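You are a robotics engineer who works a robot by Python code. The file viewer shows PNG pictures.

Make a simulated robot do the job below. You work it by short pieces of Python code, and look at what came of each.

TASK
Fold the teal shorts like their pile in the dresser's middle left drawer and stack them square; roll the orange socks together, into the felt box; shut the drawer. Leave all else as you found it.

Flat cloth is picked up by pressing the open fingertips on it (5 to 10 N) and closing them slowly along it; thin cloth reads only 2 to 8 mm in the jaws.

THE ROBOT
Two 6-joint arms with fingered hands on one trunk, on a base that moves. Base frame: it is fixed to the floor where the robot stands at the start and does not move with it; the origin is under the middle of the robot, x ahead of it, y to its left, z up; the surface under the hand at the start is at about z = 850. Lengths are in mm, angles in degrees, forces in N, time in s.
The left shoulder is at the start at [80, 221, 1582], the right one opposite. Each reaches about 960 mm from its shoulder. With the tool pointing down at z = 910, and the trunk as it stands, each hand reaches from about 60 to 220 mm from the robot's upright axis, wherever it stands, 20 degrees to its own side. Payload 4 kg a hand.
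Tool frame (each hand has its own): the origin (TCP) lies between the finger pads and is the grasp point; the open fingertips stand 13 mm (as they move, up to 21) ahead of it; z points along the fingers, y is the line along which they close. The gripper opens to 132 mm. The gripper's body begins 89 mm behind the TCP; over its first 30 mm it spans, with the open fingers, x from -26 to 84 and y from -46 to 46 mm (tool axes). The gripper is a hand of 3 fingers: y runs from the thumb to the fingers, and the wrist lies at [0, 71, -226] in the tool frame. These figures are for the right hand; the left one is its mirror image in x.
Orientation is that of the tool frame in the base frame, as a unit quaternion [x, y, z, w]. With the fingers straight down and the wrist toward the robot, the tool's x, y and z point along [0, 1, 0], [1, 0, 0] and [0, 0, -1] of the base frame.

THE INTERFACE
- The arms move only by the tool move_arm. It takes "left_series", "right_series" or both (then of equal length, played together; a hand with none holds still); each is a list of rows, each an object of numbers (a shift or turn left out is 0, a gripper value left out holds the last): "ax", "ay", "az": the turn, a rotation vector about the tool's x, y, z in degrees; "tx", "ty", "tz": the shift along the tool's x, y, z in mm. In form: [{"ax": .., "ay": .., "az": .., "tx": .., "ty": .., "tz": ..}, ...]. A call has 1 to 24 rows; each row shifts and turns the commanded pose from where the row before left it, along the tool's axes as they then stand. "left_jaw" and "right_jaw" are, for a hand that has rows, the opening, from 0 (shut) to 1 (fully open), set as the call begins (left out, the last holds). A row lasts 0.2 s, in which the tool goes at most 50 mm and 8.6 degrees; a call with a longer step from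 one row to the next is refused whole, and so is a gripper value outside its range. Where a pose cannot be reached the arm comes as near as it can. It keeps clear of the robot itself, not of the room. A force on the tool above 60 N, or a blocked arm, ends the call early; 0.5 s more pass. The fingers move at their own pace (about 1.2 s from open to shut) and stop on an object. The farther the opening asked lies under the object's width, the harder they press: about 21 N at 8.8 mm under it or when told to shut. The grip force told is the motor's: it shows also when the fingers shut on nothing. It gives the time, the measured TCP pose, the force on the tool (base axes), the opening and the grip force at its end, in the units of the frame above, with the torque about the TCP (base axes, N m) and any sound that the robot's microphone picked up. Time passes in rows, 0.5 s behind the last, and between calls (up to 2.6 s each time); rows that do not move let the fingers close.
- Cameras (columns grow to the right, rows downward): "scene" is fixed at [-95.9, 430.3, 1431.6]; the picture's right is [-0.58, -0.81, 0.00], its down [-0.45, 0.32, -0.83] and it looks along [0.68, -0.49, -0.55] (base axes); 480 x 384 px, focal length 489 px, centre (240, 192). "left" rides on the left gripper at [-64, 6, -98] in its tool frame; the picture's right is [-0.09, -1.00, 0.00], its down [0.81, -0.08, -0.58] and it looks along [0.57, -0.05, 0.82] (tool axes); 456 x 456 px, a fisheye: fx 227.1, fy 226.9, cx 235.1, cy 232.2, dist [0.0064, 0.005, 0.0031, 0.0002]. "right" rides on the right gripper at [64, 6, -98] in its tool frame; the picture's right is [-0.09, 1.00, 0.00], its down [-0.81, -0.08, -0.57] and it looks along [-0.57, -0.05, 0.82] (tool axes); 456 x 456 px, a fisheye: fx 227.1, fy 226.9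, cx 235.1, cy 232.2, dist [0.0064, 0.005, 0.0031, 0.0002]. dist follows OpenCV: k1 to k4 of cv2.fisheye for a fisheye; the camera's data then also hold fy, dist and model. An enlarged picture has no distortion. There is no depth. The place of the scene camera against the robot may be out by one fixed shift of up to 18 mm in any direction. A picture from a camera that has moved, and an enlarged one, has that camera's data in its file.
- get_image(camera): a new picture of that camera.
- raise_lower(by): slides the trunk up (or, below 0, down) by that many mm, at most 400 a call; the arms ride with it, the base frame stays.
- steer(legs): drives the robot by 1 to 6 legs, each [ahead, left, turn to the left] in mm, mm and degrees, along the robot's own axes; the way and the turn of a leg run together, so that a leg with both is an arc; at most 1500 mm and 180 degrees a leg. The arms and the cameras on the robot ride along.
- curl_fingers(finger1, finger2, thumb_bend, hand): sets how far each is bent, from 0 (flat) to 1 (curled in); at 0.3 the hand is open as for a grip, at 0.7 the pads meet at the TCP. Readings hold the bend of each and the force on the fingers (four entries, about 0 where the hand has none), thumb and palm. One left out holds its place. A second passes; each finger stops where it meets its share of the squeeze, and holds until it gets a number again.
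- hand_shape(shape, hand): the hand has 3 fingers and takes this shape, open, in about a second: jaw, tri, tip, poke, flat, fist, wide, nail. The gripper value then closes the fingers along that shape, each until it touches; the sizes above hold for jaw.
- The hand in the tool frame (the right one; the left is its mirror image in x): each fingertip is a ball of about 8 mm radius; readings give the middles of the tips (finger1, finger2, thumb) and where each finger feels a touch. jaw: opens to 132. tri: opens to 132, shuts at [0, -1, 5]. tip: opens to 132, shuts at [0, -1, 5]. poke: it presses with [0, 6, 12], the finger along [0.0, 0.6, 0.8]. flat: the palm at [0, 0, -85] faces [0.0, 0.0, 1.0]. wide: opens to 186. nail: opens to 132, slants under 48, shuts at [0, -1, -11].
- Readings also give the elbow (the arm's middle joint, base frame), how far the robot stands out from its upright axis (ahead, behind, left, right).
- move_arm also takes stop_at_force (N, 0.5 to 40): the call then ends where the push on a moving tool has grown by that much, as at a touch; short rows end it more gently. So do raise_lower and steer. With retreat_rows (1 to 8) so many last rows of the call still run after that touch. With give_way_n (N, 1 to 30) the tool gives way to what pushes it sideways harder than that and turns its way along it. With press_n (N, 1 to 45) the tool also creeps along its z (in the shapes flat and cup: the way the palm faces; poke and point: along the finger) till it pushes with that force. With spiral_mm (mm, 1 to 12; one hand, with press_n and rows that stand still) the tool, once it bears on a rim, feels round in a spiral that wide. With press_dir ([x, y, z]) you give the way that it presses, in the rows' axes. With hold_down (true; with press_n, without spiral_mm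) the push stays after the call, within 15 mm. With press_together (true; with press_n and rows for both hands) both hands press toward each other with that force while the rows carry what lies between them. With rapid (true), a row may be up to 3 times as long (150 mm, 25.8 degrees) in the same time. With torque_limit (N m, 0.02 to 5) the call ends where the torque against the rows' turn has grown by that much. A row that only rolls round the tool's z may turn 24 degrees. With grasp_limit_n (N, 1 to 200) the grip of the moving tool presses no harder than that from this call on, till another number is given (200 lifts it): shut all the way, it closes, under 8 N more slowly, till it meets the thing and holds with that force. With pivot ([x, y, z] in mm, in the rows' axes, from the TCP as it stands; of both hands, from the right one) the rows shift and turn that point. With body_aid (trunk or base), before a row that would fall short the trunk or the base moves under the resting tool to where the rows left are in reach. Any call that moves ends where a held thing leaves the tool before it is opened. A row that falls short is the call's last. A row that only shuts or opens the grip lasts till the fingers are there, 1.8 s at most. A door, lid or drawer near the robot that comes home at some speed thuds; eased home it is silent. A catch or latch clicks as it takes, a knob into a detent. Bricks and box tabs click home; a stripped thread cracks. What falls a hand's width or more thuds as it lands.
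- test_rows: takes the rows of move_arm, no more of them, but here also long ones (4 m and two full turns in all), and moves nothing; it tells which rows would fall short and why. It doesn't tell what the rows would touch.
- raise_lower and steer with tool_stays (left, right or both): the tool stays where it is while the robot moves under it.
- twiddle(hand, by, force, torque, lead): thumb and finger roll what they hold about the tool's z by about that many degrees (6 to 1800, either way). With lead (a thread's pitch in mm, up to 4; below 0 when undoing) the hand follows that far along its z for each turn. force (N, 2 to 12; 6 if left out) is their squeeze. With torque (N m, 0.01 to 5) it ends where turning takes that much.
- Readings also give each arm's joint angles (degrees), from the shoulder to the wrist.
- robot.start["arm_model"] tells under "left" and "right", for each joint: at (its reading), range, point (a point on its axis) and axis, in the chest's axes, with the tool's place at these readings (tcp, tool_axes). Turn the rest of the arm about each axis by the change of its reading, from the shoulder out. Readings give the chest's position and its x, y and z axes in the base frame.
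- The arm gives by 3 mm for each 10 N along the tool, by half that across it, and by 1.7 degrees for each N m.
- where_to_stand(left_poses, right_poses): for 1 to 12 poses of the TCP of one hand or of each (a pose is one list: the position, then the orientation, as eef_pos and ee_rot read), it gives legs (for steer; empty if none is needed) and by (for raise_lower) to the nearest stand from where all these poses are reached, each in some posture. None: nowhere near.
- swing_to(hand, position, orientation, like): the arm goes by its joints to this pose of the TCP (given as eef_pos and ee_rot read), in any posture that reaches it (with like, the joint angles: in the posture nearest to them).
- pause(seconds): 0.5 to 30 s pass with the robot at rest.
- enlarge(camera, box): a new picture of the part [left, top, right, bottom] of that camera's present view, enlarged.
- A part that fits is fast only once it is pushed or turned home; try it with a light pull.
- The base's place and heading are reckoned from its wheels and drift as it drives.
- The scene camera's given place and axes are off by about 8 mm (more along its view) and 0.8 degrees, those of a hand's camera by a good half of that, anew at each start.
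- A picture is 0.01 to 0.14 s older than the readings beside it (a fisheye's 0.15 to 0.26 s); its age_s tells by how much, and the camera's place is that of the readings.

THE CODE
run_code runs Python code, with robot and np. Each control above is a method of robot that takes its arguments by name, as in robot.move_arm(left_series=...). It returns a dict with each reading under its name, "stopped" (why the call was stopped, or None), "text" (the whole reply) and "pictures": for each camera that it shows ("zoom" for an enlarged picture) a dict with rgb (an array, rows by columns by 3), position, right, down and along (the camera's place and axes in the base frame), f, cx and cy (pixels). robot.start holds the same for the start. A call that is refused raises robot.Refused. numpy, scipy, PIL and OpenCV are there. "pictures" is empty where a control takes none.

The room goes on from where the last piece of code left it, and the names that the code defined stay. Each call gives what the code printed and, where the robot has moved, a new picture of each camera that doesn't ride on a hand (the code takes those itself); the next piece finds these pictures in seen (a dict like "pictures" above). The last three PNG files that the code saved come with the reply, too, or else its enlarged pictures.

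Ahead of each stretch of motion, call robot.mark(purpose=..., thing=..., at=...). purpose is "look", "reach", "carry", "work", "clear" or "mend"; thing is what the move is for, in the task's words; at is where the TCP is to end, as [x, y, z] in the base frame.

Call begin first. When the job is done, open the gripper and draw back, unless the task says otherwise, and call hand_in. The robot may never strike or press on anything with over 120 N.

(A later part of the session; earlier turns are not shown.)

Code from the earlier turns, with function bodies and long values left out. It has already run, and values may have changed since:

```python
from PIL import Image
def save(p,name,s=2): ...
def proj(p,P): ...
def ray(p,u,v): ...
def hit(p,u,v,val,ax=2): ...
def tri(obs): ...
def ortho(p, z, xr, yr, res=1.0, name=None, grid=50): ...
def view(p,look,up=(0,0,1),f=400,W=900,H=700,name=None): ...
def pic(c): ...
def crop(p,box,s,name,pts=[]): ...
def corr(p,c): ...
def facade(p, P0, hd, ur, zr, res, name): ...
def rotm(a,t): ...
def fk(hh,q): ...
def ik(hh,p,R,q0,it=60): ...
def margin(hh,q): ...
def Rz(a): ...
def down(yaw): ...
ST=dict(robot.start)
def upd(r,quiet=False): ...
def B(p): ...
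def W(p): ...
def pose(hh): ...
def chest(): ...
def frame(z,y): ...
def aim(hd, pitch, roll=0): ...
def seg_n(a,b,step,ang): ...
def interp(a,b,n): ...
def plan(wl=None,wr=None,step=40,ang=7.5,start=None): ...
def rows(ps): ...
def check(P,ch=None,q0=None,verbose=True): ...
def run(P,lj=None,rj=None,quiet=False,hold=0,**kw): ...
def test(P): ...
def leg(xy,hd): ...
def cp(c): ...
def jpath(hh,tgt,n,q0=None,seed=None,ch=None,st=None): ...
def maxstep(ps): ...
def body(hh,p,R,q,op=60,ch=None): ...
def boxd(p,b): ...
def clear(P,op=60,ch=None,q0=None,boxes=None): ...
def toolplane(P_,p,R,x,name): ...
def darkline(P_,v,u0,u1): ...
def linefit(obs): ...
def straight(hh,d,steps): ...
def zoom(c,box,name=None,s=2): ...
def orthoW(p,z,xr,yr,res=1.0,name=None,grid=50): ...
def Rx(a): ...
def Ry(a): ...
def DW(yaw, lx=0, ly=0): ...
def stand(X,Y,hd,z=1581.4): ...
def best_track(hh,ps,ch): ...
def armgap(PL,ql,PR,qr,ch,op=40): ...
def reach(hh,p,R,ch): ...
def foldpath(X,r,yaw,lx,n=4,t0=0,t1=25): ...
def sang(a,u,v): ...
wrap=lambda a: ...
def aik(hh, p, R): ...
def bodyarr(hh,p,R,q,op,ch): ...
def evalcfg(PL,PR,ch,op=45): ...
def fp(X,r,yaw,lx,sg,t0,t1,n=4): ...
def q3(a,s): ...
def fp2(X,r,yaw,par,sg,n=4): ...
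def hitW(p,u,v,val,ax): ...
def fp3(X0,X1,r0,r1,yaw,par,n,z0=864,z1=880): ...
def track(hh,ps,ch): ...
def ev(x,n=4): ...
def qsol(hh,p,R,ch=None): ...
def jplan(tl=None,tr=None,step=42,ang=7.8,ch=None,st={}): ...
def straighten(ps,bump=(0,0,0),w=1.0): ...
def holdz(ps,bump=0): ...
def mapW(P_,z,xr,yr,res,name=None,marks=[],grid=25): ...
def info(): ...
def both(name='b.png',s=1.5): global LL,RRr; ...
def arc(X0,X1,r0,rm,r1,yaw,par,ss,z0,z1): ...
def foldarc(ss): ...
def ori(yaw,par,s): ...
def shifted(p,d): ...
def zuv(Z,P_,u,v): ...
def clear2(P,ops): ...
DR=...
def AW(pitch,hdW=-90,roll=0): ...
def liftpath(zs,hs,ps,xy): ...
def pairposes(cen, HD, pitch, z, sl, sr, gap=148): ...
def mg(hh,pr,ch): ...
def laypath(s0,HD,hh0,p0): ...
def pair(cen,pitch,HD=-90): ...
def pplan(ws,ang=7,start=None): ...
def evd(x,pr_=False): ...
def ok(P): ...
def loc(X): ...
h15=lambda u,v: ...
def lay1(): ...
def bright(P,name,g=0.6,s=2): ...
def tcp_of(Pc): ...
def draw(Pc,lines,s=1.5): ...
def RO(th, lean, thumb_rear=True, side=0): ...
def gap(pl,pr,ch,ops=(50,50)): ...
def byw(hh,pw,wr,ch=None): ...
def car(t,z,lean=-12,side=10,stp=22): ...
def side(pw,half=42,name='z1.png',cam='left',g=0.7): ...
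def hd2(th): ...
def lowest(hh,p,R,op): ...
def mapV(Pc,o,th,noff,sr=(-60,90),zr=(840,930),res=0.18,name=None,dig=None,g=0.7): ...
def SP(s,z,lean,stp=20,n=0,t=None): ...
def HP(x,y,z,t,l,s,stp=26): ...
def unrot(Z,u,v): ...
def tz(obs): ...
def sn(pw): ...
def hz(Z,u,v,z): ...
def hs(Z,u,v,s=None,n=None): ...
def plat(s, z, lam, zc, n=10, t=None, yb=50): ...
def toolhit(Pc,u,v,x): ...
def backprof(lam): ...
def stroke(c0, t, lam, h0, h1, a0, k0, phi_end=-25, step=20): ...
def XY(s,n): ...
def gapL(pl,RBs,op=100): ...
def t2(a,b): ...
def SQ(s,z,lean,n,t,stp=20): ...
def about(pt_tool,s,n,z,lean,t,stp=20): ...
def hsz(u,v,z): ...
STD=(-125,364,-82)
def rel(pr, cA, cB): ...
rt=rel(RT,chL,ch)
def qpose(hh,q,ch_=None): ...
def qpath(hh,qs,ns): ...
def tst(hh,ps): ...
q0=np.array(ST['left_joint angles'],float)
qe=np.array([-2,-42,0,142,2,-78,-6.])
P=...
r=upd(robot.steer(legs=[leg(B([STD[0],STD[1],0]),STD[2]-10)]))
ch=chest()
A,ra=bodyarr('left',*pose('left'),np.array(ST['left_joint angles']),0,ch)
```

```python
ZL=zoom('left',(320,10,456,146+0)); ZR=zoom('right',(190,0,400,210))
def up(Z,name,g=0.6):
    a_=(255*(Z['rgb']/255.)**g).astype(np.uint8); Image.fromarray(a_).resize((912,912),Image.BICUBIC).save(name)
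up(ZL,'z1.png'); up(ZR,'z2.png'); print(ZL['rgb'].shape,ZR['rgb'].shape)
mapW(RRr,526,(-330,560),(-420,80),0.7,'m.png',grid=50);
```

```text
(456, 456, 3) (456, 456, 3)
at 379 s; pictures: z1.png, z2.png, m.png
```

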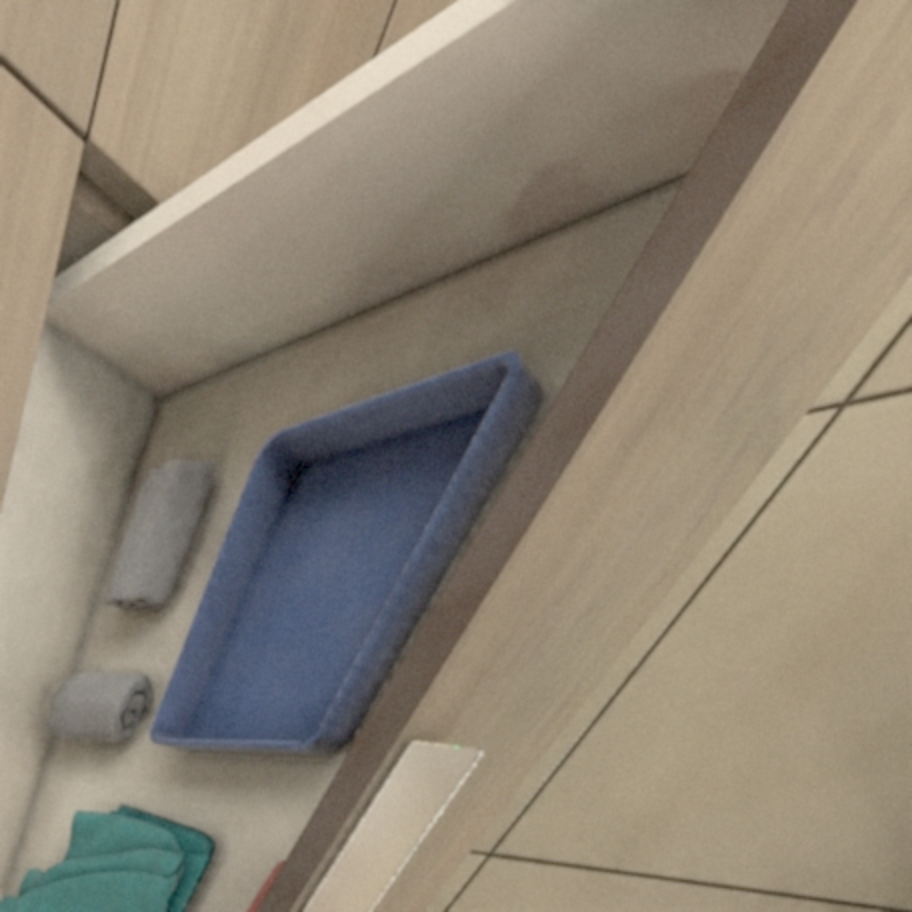

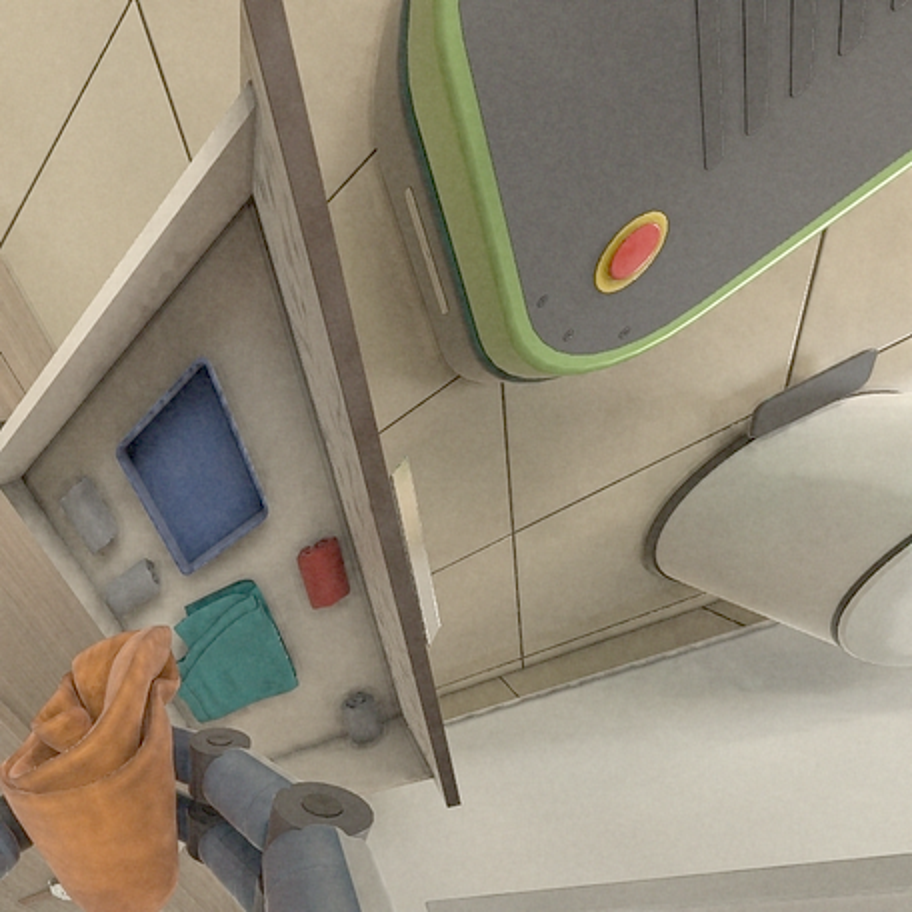

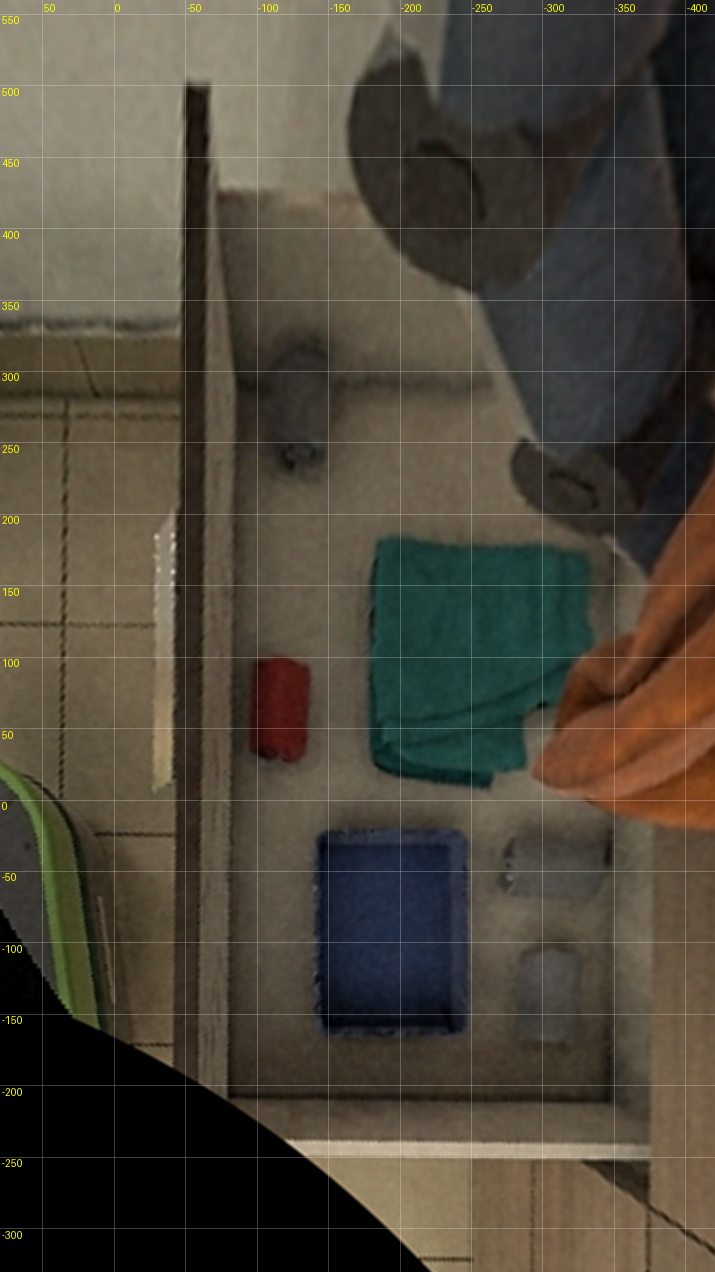

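```python
cs=[]
for a,b in (((515,355),(205,360)),((268,440),(118,452)),((153,738),(188,572)),((312,750),(267,510))):
    X,e=tri([(ZL,a[0]/2,a[1]/2),(ZR,b[0]/2,b[1]/2)]); cs.append(W(X)); print(W(X).round(),np.round(e,1),hitW(ZR,b[0]/2,b[1]/2,370,2).round(),hitW(ZL,a[0]/2,a[1]/2,370,2).round())
print(np.mean(cs,0))
robot.mark(purpose='carry',thing='orange sock roll to the felt box',at=[float(v) for v in B((-90,-215,327))])
r=upd(robot.raise_lower(by=-400))
both('b.png')
```

```text
[-171. -148.  374.] [0.9 0.9] [-172. -148.  370.] [-172. -150.  370.]
[-171. -279.  370.] [1.3 1.3] [-173. -278.  370.] [-171. -280.  370.]
[   8. -274.  371.] [2.8 2.8] [   6. -273.  370.] [  11. -276.  370.]
[   9. -149.  351.] [5.6 5.6] [   1. -146.  370.] [  15. -144.  370.]
[ -81.4 -212.6  366.4]
t 385.0 stopped None base [-61.5, 375.7, -92.3] chest [-60.5, 373.6, 961.5]
  left W [118.2  26.5 511.8] F [0.3, -0.8, 0.0] open 0.0 grip 21.2 q [-2.7, -42.8, 0.0, 142.3, 1.5, -77.3, -5.6]
  right W [ -59.  -196.5  554.6] F [5.0, 2.1, -1.8] open 16.1 grip 0.3 q [-35.8, 14.2, 0.0, 107.1, -49.1, -91.0, -116.1]
at 385 s; pictures: scene, b.png
```

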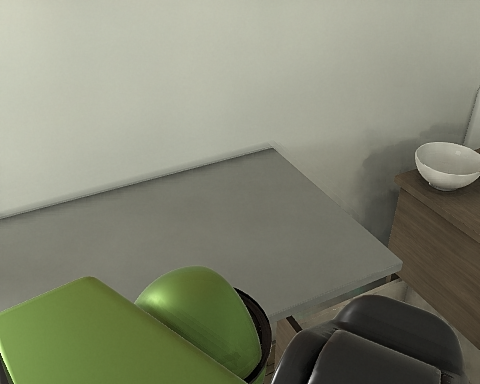

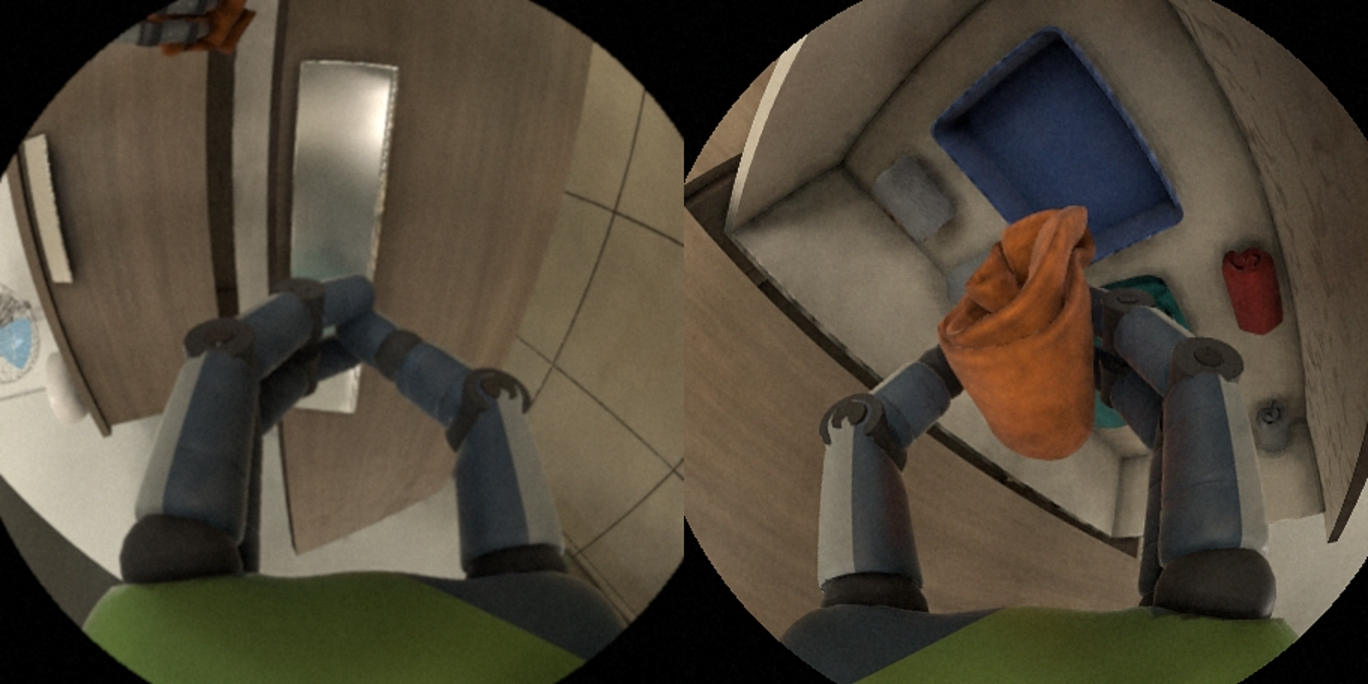

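```python
ZR2=zoom('right',(155,5,345,195)); up(ZR2,'z1.png',0.5)
Z2=side(W(pose('right')[0])-np.array([0,0,25]),half=32,name='z2.png',cam='left',g=0.55)
mapW(RRr,370,(-230,90),(-330,-100),0.3,'m.png');
```

```text
at 385 s; pictures: z1.png, z2.png, m.png
```

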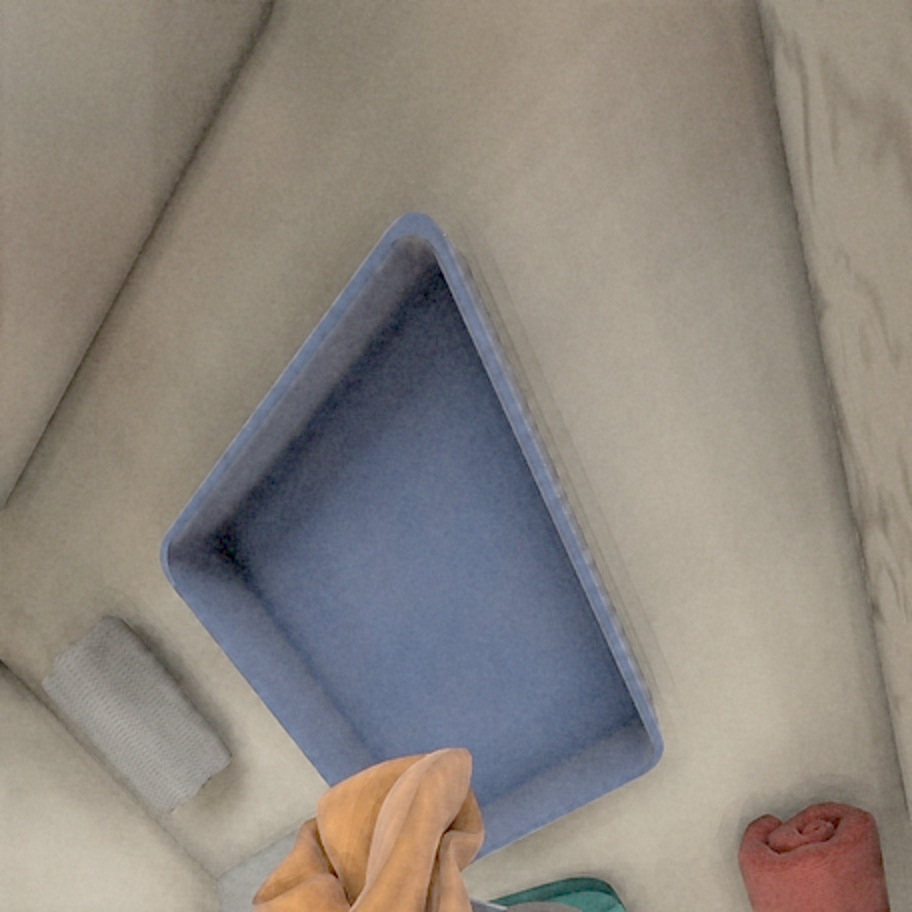

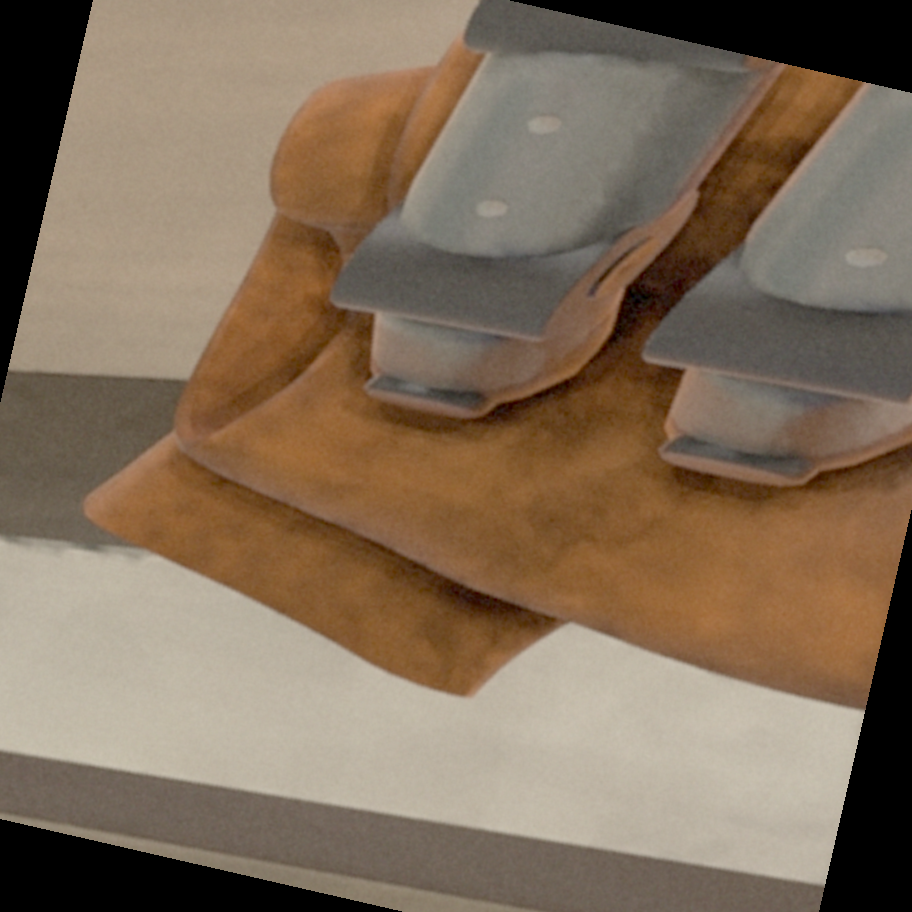

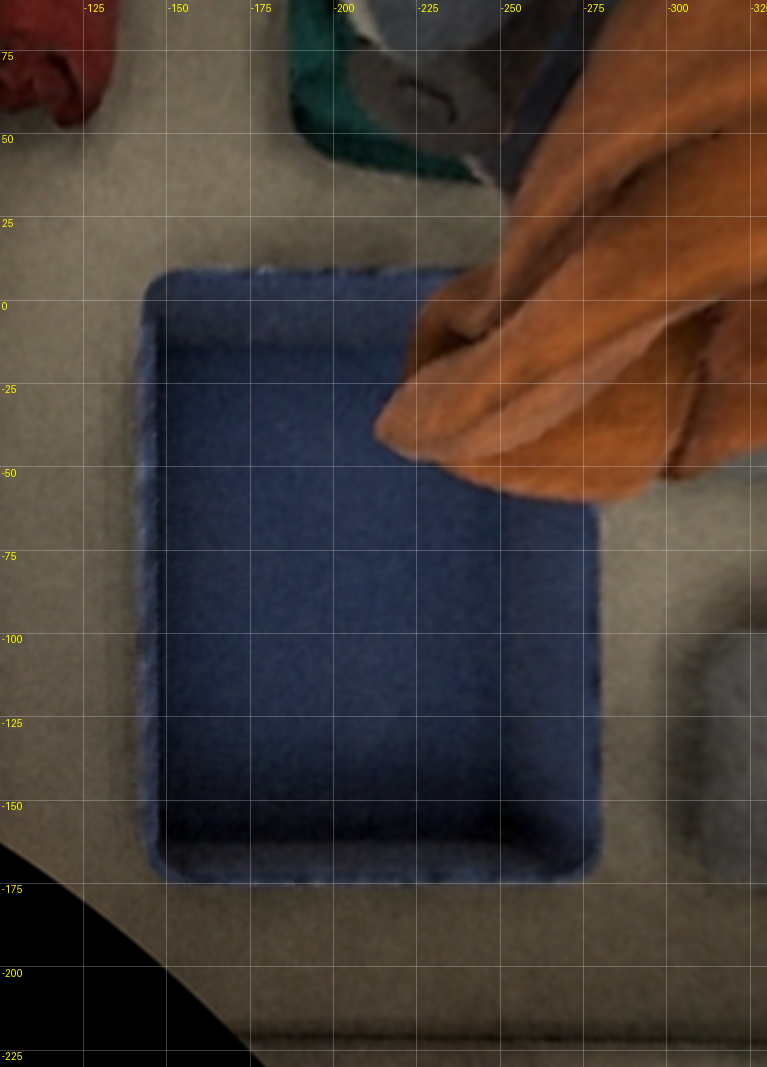

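```python
p,R=pose('right'); p0=B((528.2,84.9,925.2)); R0=RO(-70,3,False)
def line0(a,b):
    A_=R0.T@(B([*XY(a[0],a[1]),a[2]])-p0); B_=R0.T@(B([*XY(b[0],b[1]),b[2]])-p0); return A_,(B_-A_)/np.linalg.norm(B_-A_)
def line1(u,v): return R.T@(Z2['position']-p),R.T@ray(Z2,*unrot(Z2,u,v))
for l0,uv in ((line0((-80,62,882),(-50,54,875)),(87,510)),(line0((-80,10,872),(-50,-2,865)),(470,695))):
    l1=line1(*uv); A_=np.zeros((3,3)); b_=np.zeros(3)
    for o,d in (l0,l1): M=np.eye(3)-np.outer(d,d); A_+=M; b_+=M@o
    X=np.linalg.solve(A_,b_); print(X.round(),'err',np.linalg.norm(np.cross(X-l0[0],l0[1])).round(1),'angle',np.degrees(np.arccos(l0[1]@l1[1])).round(), [ (l1[0]+l1[1]*(y-l1[0][1])/l1[1][1]).round() for y in (0,-15,-30)])
print('floor', [tz([(ZR2,u/2,v/2),(ZR,a/2,b/2)]) for (u,v),(a,b) in (((228,550),(135,458)),)])
print('camera',W(ZR2['position']))
```

```text
[-39. -10.  46.] err 0.7 angle 35.0 [array([-36.,   0.,  42.]), array([-40., -15.,  49.]), array([-45., -30.,  56.])]
[ 9.  3. 52.] err 0.9 angle 35.0 [array([ 8.,  0., 52.]), array([  6., -15.,  60.]), array([  4., -30.,  67.])]
floor [(array([-159., -270.,  331.]), array([2.9, 2.9]))]
camera [-112.6 -126.5  636.4]
at 385 s; pictures: none, as the robot has not moved
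```

```python
ch=chest()
DR2=dict(DR); DR2['front']=((-295,-66,280),(505,-43,526)); DR2['upper']=((-1100,-900,527),(530,-375,802)); DR2['side']=((-275,-440,290),(-245,-60,505))
DR2['boxN']=((-175,-148,300),(9,-143,370)); DR2['boxF']=((-175,-280,300),(9,-275,370)); DR2['boxW']=((-175,-280,300),(-170,-143,370)); DR2['boxE']=((4,-280,300),(9,-143,370))
wr=[HP(-61,-208,475,-150,6,17,35),HP(-63,-214,412,-174,-5,12,30),HP(-66,-215,372,-180,-11,7,20)]
wr2=[HP(-80,-216,350,-180,-10,5,14),HP(-94,-216,335,-180,-2,3,11)]
P=plan(wr=wr); check(P); clear(P,op=20,boxes=DR2); print(ok(P))
P2=plan(wr=wr+wr2); check(P2); clear({'right':P2['right'][-5:]},op=20,boxes=DR2); clear({'right':P2['right'][-1:]},op=84,boxes=DR2); print(ok(P2))
```

```text
right rows 12 err 0.0 margin 10 jump 7 end q [ -25.8   23.5    0.    68.   -28.1 -101.9  -57.7] min|j6| 91
  right {'wall': (651, 5, 9), 'table': (214, 0, 9), 'upper': (127, 12, 9), 'top': (179, 0, 6), 'pull': (148, 10, 9), 'front': (27, 6, 7), 'side': (104, 12, 11), 'boxN': (46, 12, 0), 'boxF': (39, 12, 1), 'boxW': (52, 12, 5), 'boxE': (42, 12, 0)}
  arms (134, 5, 7, 11)
True
  right rows 16 err 0.3 margin 10 jump 7 end q [ -25.5   28.9    0.    52.2  -33.  -100.5  -55.9] min|j6| 91
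  right {'wall': (671, 4, 9), 'table': (295, 0, 9), 'upper': (109, 4, 9), 'top': (183, 0, 9), 'pull': (149, 0, 9), 'front': (26, 4, 11), 'side': (90, 4, 5), 'boxN': (42, 4, 3), 'boxF': (38, 1, 1), 'boxW': (18, 4, 5), 'boxE': (42, 0, 0)}
  arms (169, 0, 7, 11)
  right {'wall': (671, 0, 9), 'table': (319, 0, 9), 'upper': (109, 0, 9), 'top': (204, 0, 9), 'pull': (161, 0, 9), 'front': (26, 0, 11), 'side': (74, 0, 5), 'boxN': (42, 0, 3), 'boxF': (38, 0, 1), 'boxW': (4, 0, 5), 'boxE': (28, 0, 3)}
  arms (165, 0, 1, 10)
True
at 385 s; pictures: scene
```

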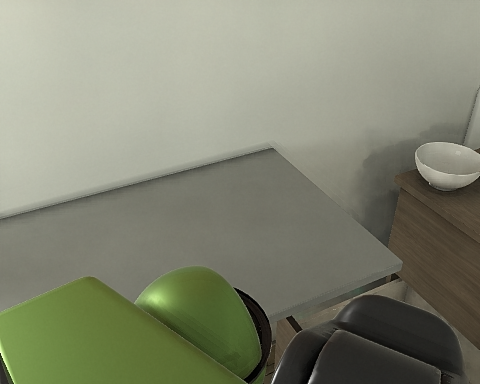

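```python
wr=[HP(-58,-212,475,-150,6,16,35),HP(-56,-215,412,-174,-5,11,30),HP(-56,-216,372,-180,-11,7,20)]
P=plan(wr=wr); check(P); clear(P,op=20,boxes=DR2)
if ok(P):
    robot.mark(purpose='carry',thing='orange sock roll into the felt box',at=[float(v) for v in B((-85,-216,335))])
    run(P)
    both('b.png')
    ZR3=zoom('right',(60,60,400,400)); up(ZR3,'z1.png',0.5)
```

```text
right rows 12 err 0.0 margin 9 jump 7 end q [ -26.6   24.7    0.    66.2  -27.9 -101.7  -56.6] min|j6| 91
  right {'wall': (645, 6, 9), 'table': (212, 1, 9), 'upper': (126, 12, 9), 'top': (177, 9, 9), 'pull': (144, 10, 9), 'front': (31, 7, 7), 'side': (110, 12, 12), 'boxN': (47, 12, 0), 'boxF': (38, 12, 1), 'boxW': (60, 12, 5), 'boxE': (32, 12, 0)}
  arms (134, 5, 7, 11)
t 388.1 stopped None base [-61.5, 375.7, -92.3] chest [-60.5, 373.3, 961.5]
  left W [118.1  26.4 511.5] F [0.1, -0.7, 0.0] open 0.0 grip 21.4 q [-2.7, -42.8, 0.0, 142.3, 1.5, -77.2, -5.6]
  right W [ -56.5 -216.4  371.7] F [4.0, 1.7, -1.3] open 16.1 grip 0.0 q [-26.8, 23.8, 0.0, 67.9, -28.2, -102.2, -56.7]
at 388 s; pictures: scene, b.png, z1.png
```

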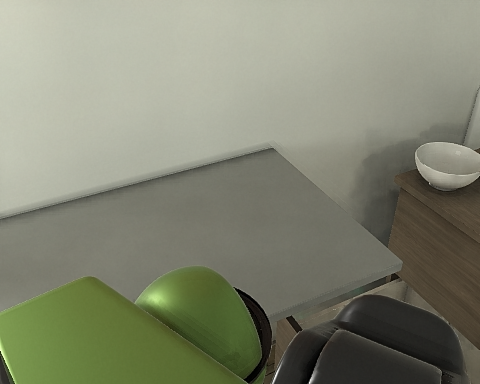

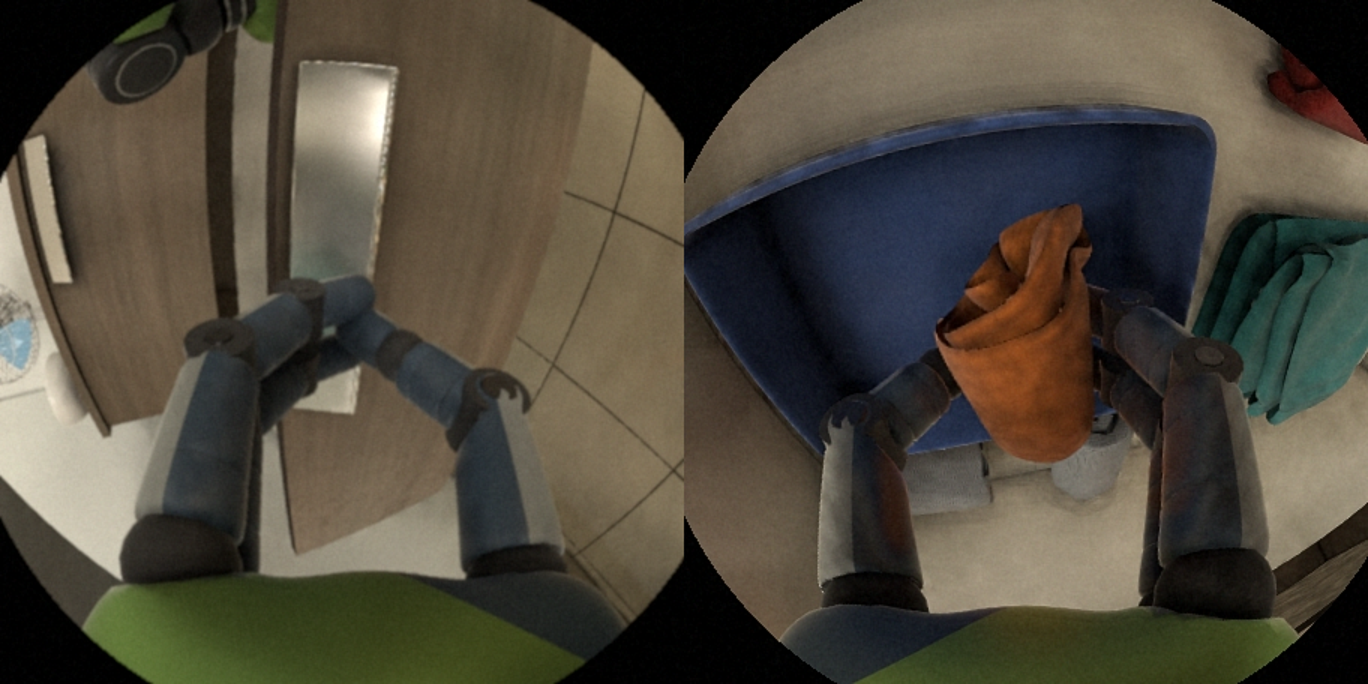

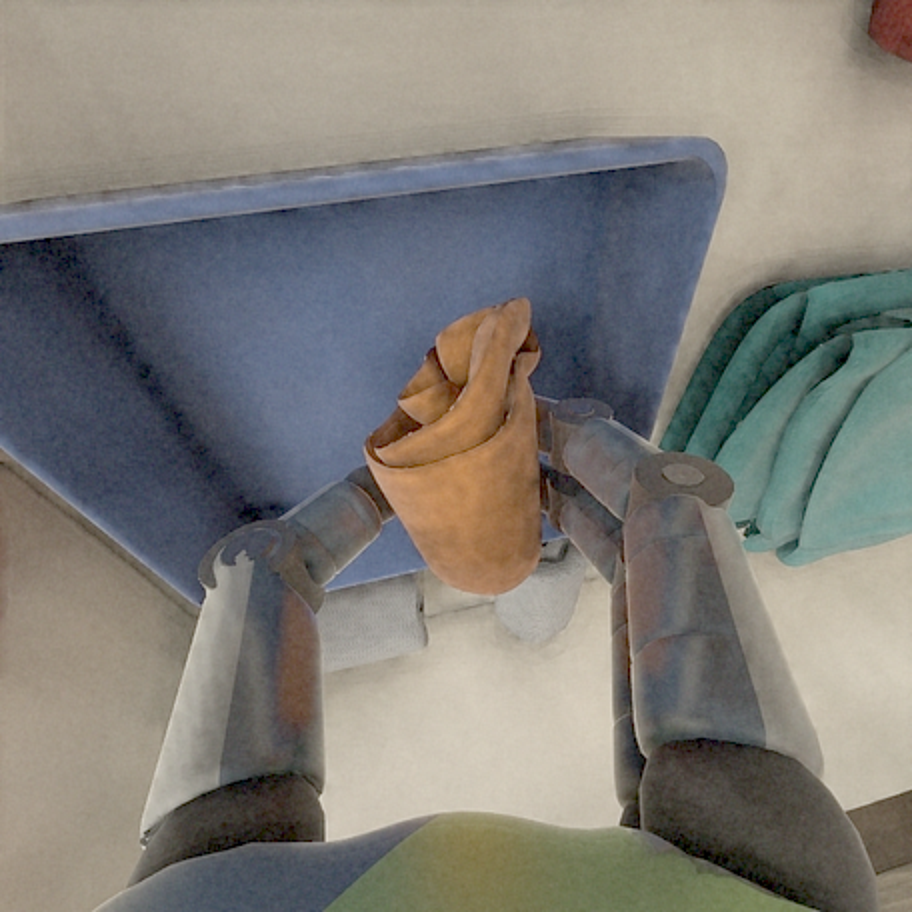

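```python
print('floor corner',tz([(ZR2,228/2,550/2),(ZR3,243/2,512/2)]),'rim NE',tz([(ZR2,660/2,755/2),(ZR3,718/2,148/2)]))
for z in (300,308,316): print(z,[hitW(ZR3,u/2,v/2,z,2).round() for u,v in ((70,270),(160,400),(243,512),(600,200),(590,330))],[hitW(ZR2,u/2,v/2,z,2).round() for u,v in ((228,550),(330,405),(520,790))])
print('rim',[hitW(ZR3,u/2,v/2,370,2).round() for u,v in ((0,243),(400,192),(690,160),(712,200),(660,420),(360,582),(30,470),(190,600))])
```

```text
floor corner (array([-165., -272.,  319.]), array([2.3, 2.3])) rim NE (array([   6., -145.,  369.]), array([0.4, 0.4]))
300 [array([-176., -163.,  300.]), array([-178., -214.,  300.]), array([-179., -288.,  300.]), array([  14., -161.,  300.]), array([  17., -213.,  300.])] [array([-166., -283.,  300.]), array([-172., -209.,  300.]), array([  16., -221.,  300.])]
308 [array([-171., -162.,  308.]), array([-173., -211.,  308.]), array([-173., -280.,  308.]), array([  10., -160.,  308.]), array([  13., -209.,  308.])] [array([-165., -280.,  308.]), array([-170., -207.,  308.]), array([  13., -219.,  308.])]
316 [array([-165., -161.,  316.]), array([-167., -207.,  316.]), array([-168., -273.,  316.]), array([   6., -159.,  316.]), array([   9., -206.,  316.])] [array([-164., -276.,  316.]), array([-169., -205.,  316.]), array([  10., -216.,  316.])]
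rim [array([-136., -147.,  370.]), array([ -64., -146.,  370.]), array([  -1., -146.,  370.]), array([   8., -154.,  370.]), array([  12., -218.,  370.]), array([-108., -275.,  370.]), array([-170., -195.,  370.]), array([-169., -263.,  370.])]
at 388 s; pictures: none, as the robot has not moved
```

```python
wr2=[HP(-68,-216,359,-180,-11,5,10),HP(-86,-216,343,-180,-3,3,9)]
P=plan(wr=wr2); check(P); clear(P,op=20,boxes=DR2)
if ok(P):
    robot.mark(purpose='carry',thing='orange sock roll into the felt box',at=[float(v) for v in wr2[-1][0]])
    run(P)
    p,R=pose('right')
    Z1=side(W(p),half=125,name='z1.png',cam='right',g=0.5)
```

```text
right rows 5 err 0.1 margin 13 jump 4 end q [ -25.9   28.8    0.    53.9  -32.2 -101.5  -56.3] min|j6| 101
  right {'wall': (667, 5, 9), 'table': (288, 0, 9), 'upper': (109, 5, 9), 'top': (183, 0, 9), 'pull': (146, 0, 9), 'front': (31, 5, 11), 'side': (97, 5, 5), 'boxN': (45, 5, 3), 'boxF': (38, 0, 1), 'boxW': (28, 5, 5), 'boxE': (33, 0, 0)}
  arms (165, 0, 7, 11)
t 390.3 stopped None base [-61.5, 375.7, -92.3] chest [-60.5, 373.2, 961.5]
  left W [118.2  26.4 511.4] F [0.1, -1.0, 0.1] open 0.0 grip 21.5 q [-2.7, -42.8, 0.0, 142.3, 1.5, -77.2, -5.6]
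  right W [ -85.2 -216.4  343.4] F [4.3, 2.2, -1.1] open 16.1 grip 0.2 q [-25.9, 28.1, 0.0, 55.5, -32.1, -102.2, -56.9]
at 390 s; pictures: scene, z1.png
```

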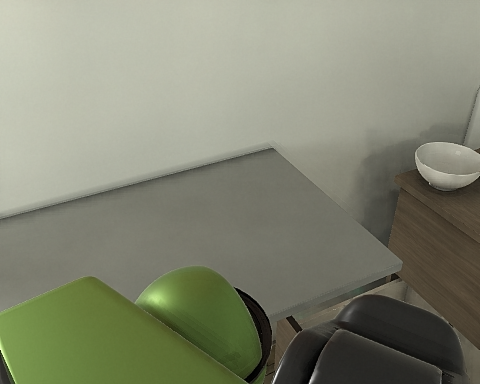

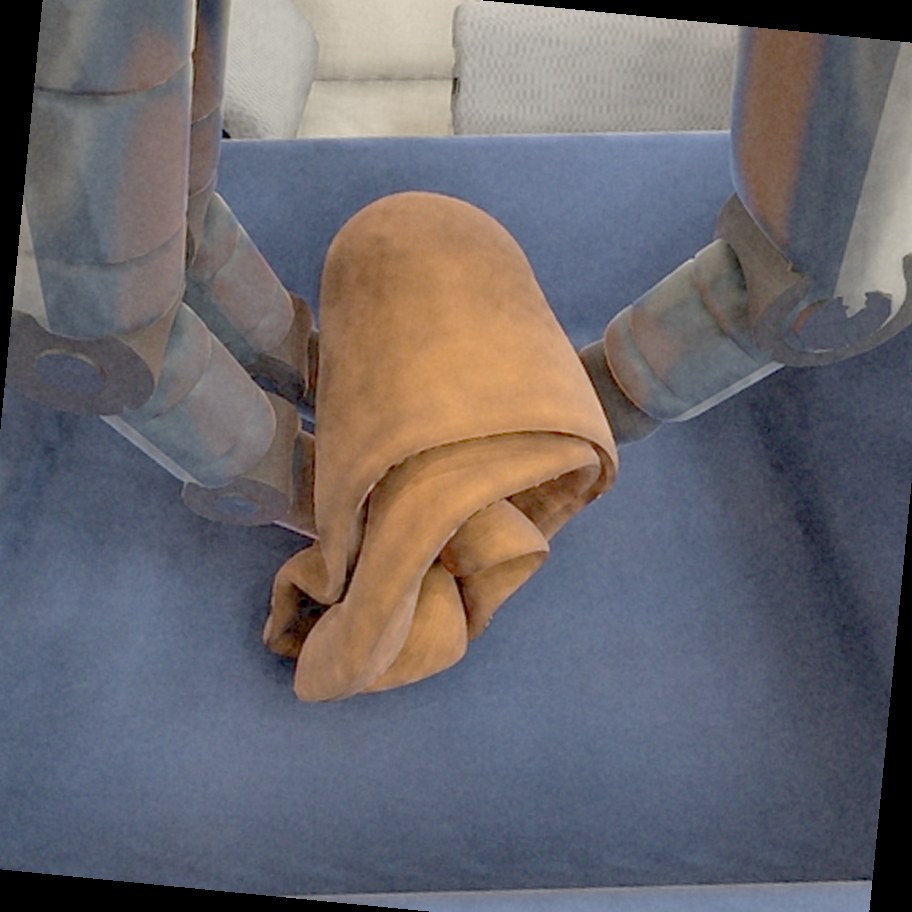

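```python
p,R=pose('right'); p2=p+np.array([0,0,-2.])+B((2,0,0))
P={'right':[(p,R),(p2,R),(p2,R),(p2,R)]}
robot.mark(purpose='clear',thing='orange sock roll: let go in the felt box',at=[float(v) for v in p2])
run(P,rj=98/132,grasp_limit_n=200)
p,R=pose('right')
Z1=side(W(p),half=130,name='z1.png',cam='right',g=0.5)
```

```text
t 391.5 stopped None base [-61.5, 375.7, -92.3] chest [-60.5, 373.2, 961.4]
  left W [118.1  26.4 511.4] F [0.2, -1.1, 0.0] open 0.0 grip 21.0 q [-2.7, -42.8, 0.0, 142.3, 1.5, -77.2, -5.6]
  right W [ -83.2 -216.3  341.3] F [4.3, 1.8, -0.8] open 97.5 grip 0.0 q [-26.1, 28.5, 0.0, 54.6, -32.0, -101.9, -56.4]
at 391 s; pictures: scene, z1.png
```

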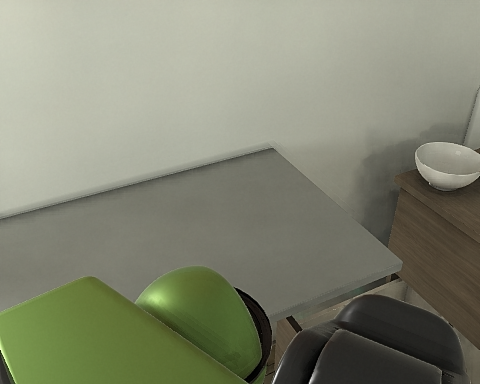

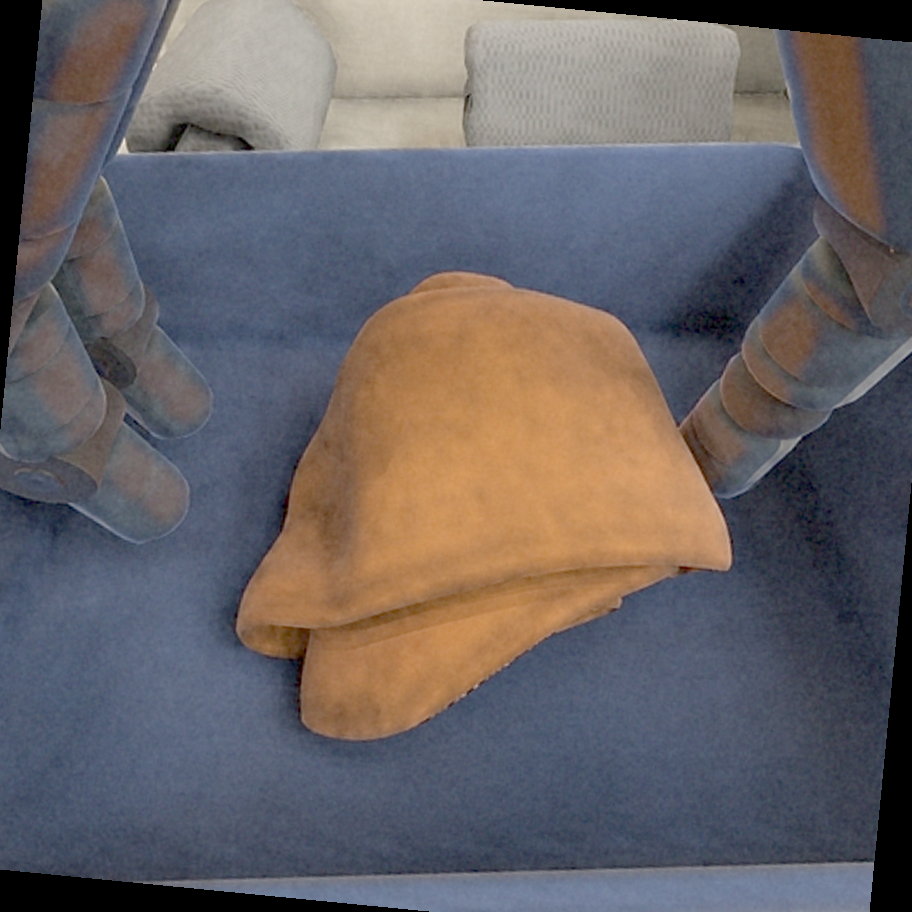

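```python
print('cuff corner',[hitW(Z1,*unrot(Z1,730,568),z,2).round() for z in (330,345,355)])
wr=[HP(-89,-216,345,-180,-3,3,8),HP(-90,-216,375,-180,-2,6,16),HP(-85,-214,425,-172,4,14,26)]
P=plan(wr=wr); check(P); clear(P,op=98,boxes=DR2)
if ok(P):
    robot.mark(purpose='clear',thing='orange sock roll: draw back from the felt box',at=[float(v) for v in wr[-1][0]])
    run(P)
    Z1=side((-90,-212,335),half=70,name='z1.png',cam='right',g=0.5)
    both('b.png')
```

```text
cuff corner [array([-137., -194.,  330.]), array([-129., -187.,  345.]), array([-124., -183.,  355.])]
  right rows 5 err 0.2 margin 7 jump 7 end q [ -31.1   21.5    0.    76.7  -46.  -108.   -64.2] min|j6| 101
  right {'wall': (647, 5, 9), 'table': (245, 5, 9), 'upper': (108, 0, 9), 'top': (181, 3, 9), 'pull': (143, 3, 9), 'front': (28, 5, 7), 'side': (75, 1, 5), 'boxN': (45, 0, 3), 'boxF': (38, 0, 1), 'boxW': (12, 0, 5), 'boxE': (21, 0, 0)}
  arms (129, 5, 1, 9)
t 393.0 stopped None base [-61.5, 375.7, -92.3] chest [-60.4, 373.4, 961.4]
  left W [118.2  26.3 511.3] F [0.1, -1.1, -0.1] open 0.0 grip 20.4 q [-2.7, -42.7, 0.0, 142.2, 1.5, -77.2, -5.6]
  right W [ -84.3 -213.8  424.4] F [4.1, 1.8, -0.9] open 97.3 grip 0.0 q [-31.4, 20.9, 0.0, 77.8, -46.1, -108.5, -63.9]
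at 393 s; pictures: scene, z1.png, b.png
```

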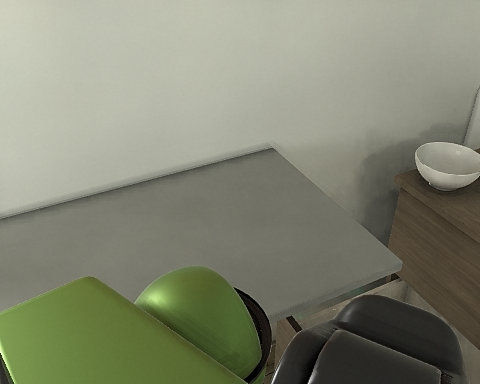

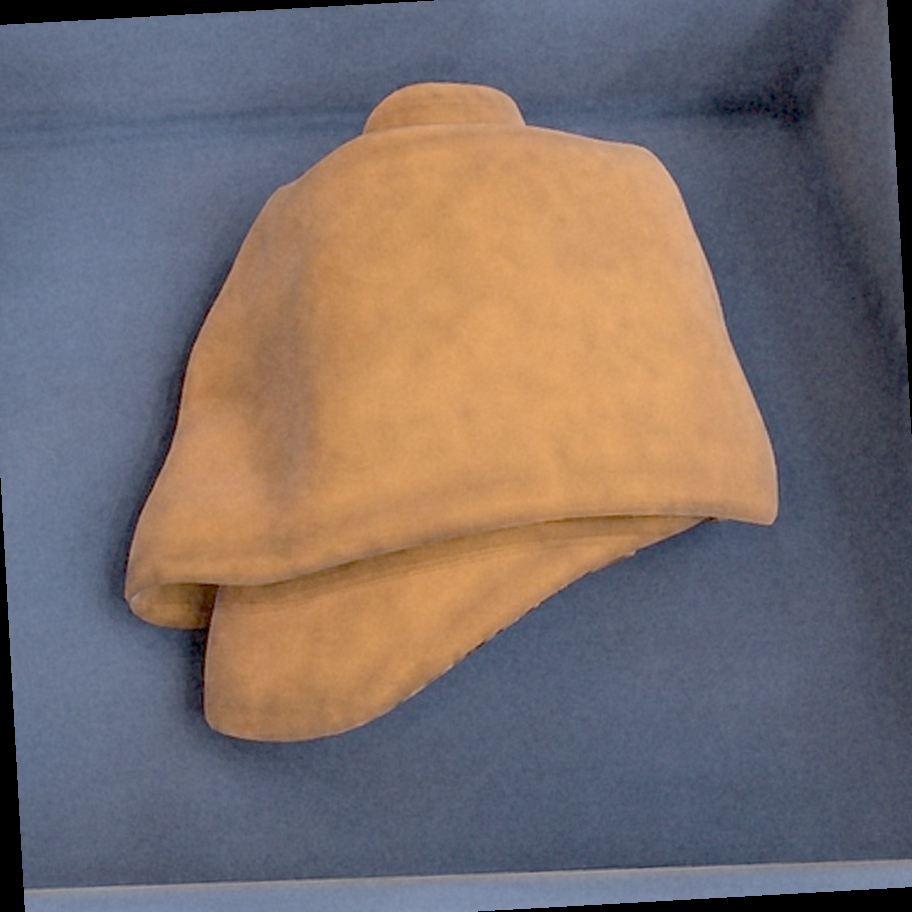

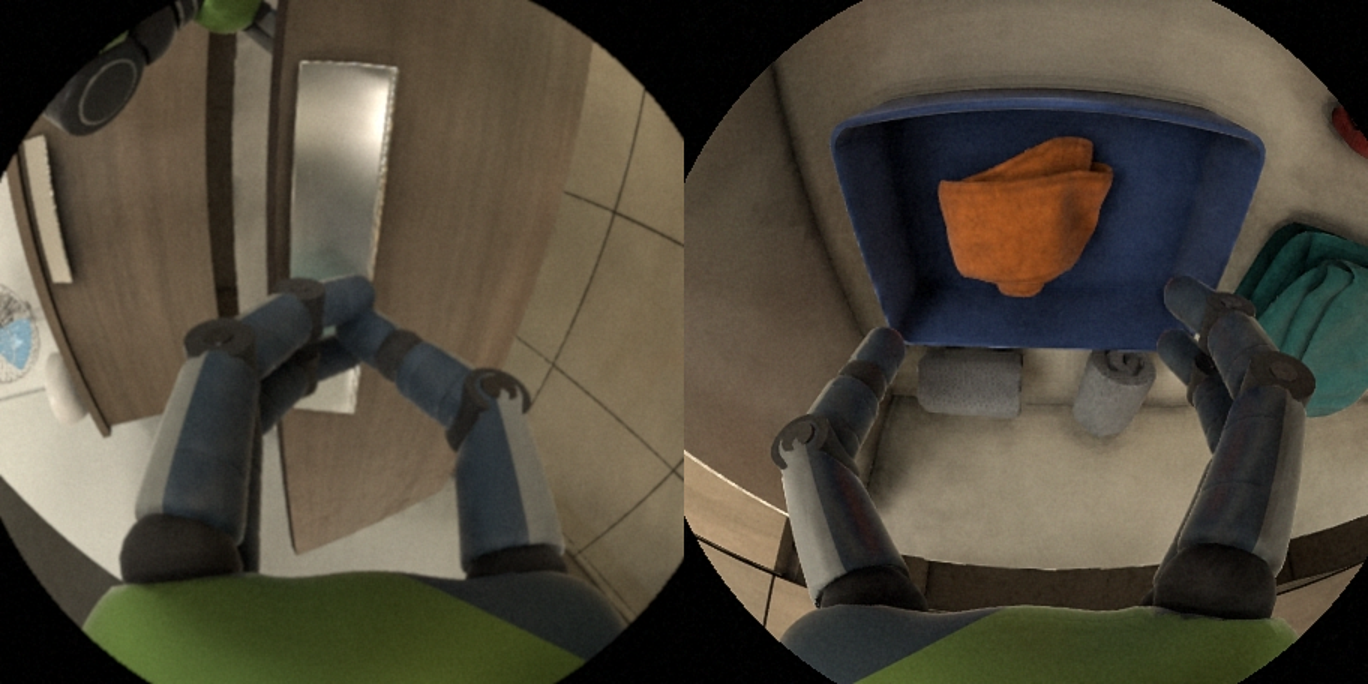

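```python
print(DR2)
for h in ('left','right'):
    p,R=pose(h); print(h,W(p).round(1),R.round(2))
S=robot.get_image(camera='scene')
from PIL import Image
Image.fromarray(S['pictures']['scene']['rgb']).resize((960,768)).save('s.png')
both('b.png')
```

```text
{'wall': ((702, -2000, 0), (900, 2000, 2500)), 'table': ((240, -135, 822), (705, 615, 850)), 'upper': ((-1100, -900, 527), (530, -375, 802)), 'top': ((-1100, -900, 778), (545, -360, 802)), 'pull': ((17, -376, 722), (217, -353, 765)), 'front': ((-295, -66, 280), (505, -43, 526)), 'side': ((-275, -440, 290), (-245, -60, 505)), 'boxN': ((-175, -148, 300), (9, -143, 370)), 'boxF': ((-175, -280, 300), (9, -275, 370)), 'boxW': ((-175, -280, 300), (-170, -143, 370)), 'boxE': ((4, -280, 300), (9, -143, 370))}
left [118.2  26.3 511.3] [[ 1.  -0.1 -0.1]
 [-0.2 -0.5 -0.9]
 [ 0.   0.9 -0.5]]
right [ -84.3 -213.8  424.4] [[ 0.   1.  -0.1]
 [ 1.  -0.1 -0.2]
 [-0.2 -0.1 -1. ]]
at 393 s; pictures: s.png, b.png
```

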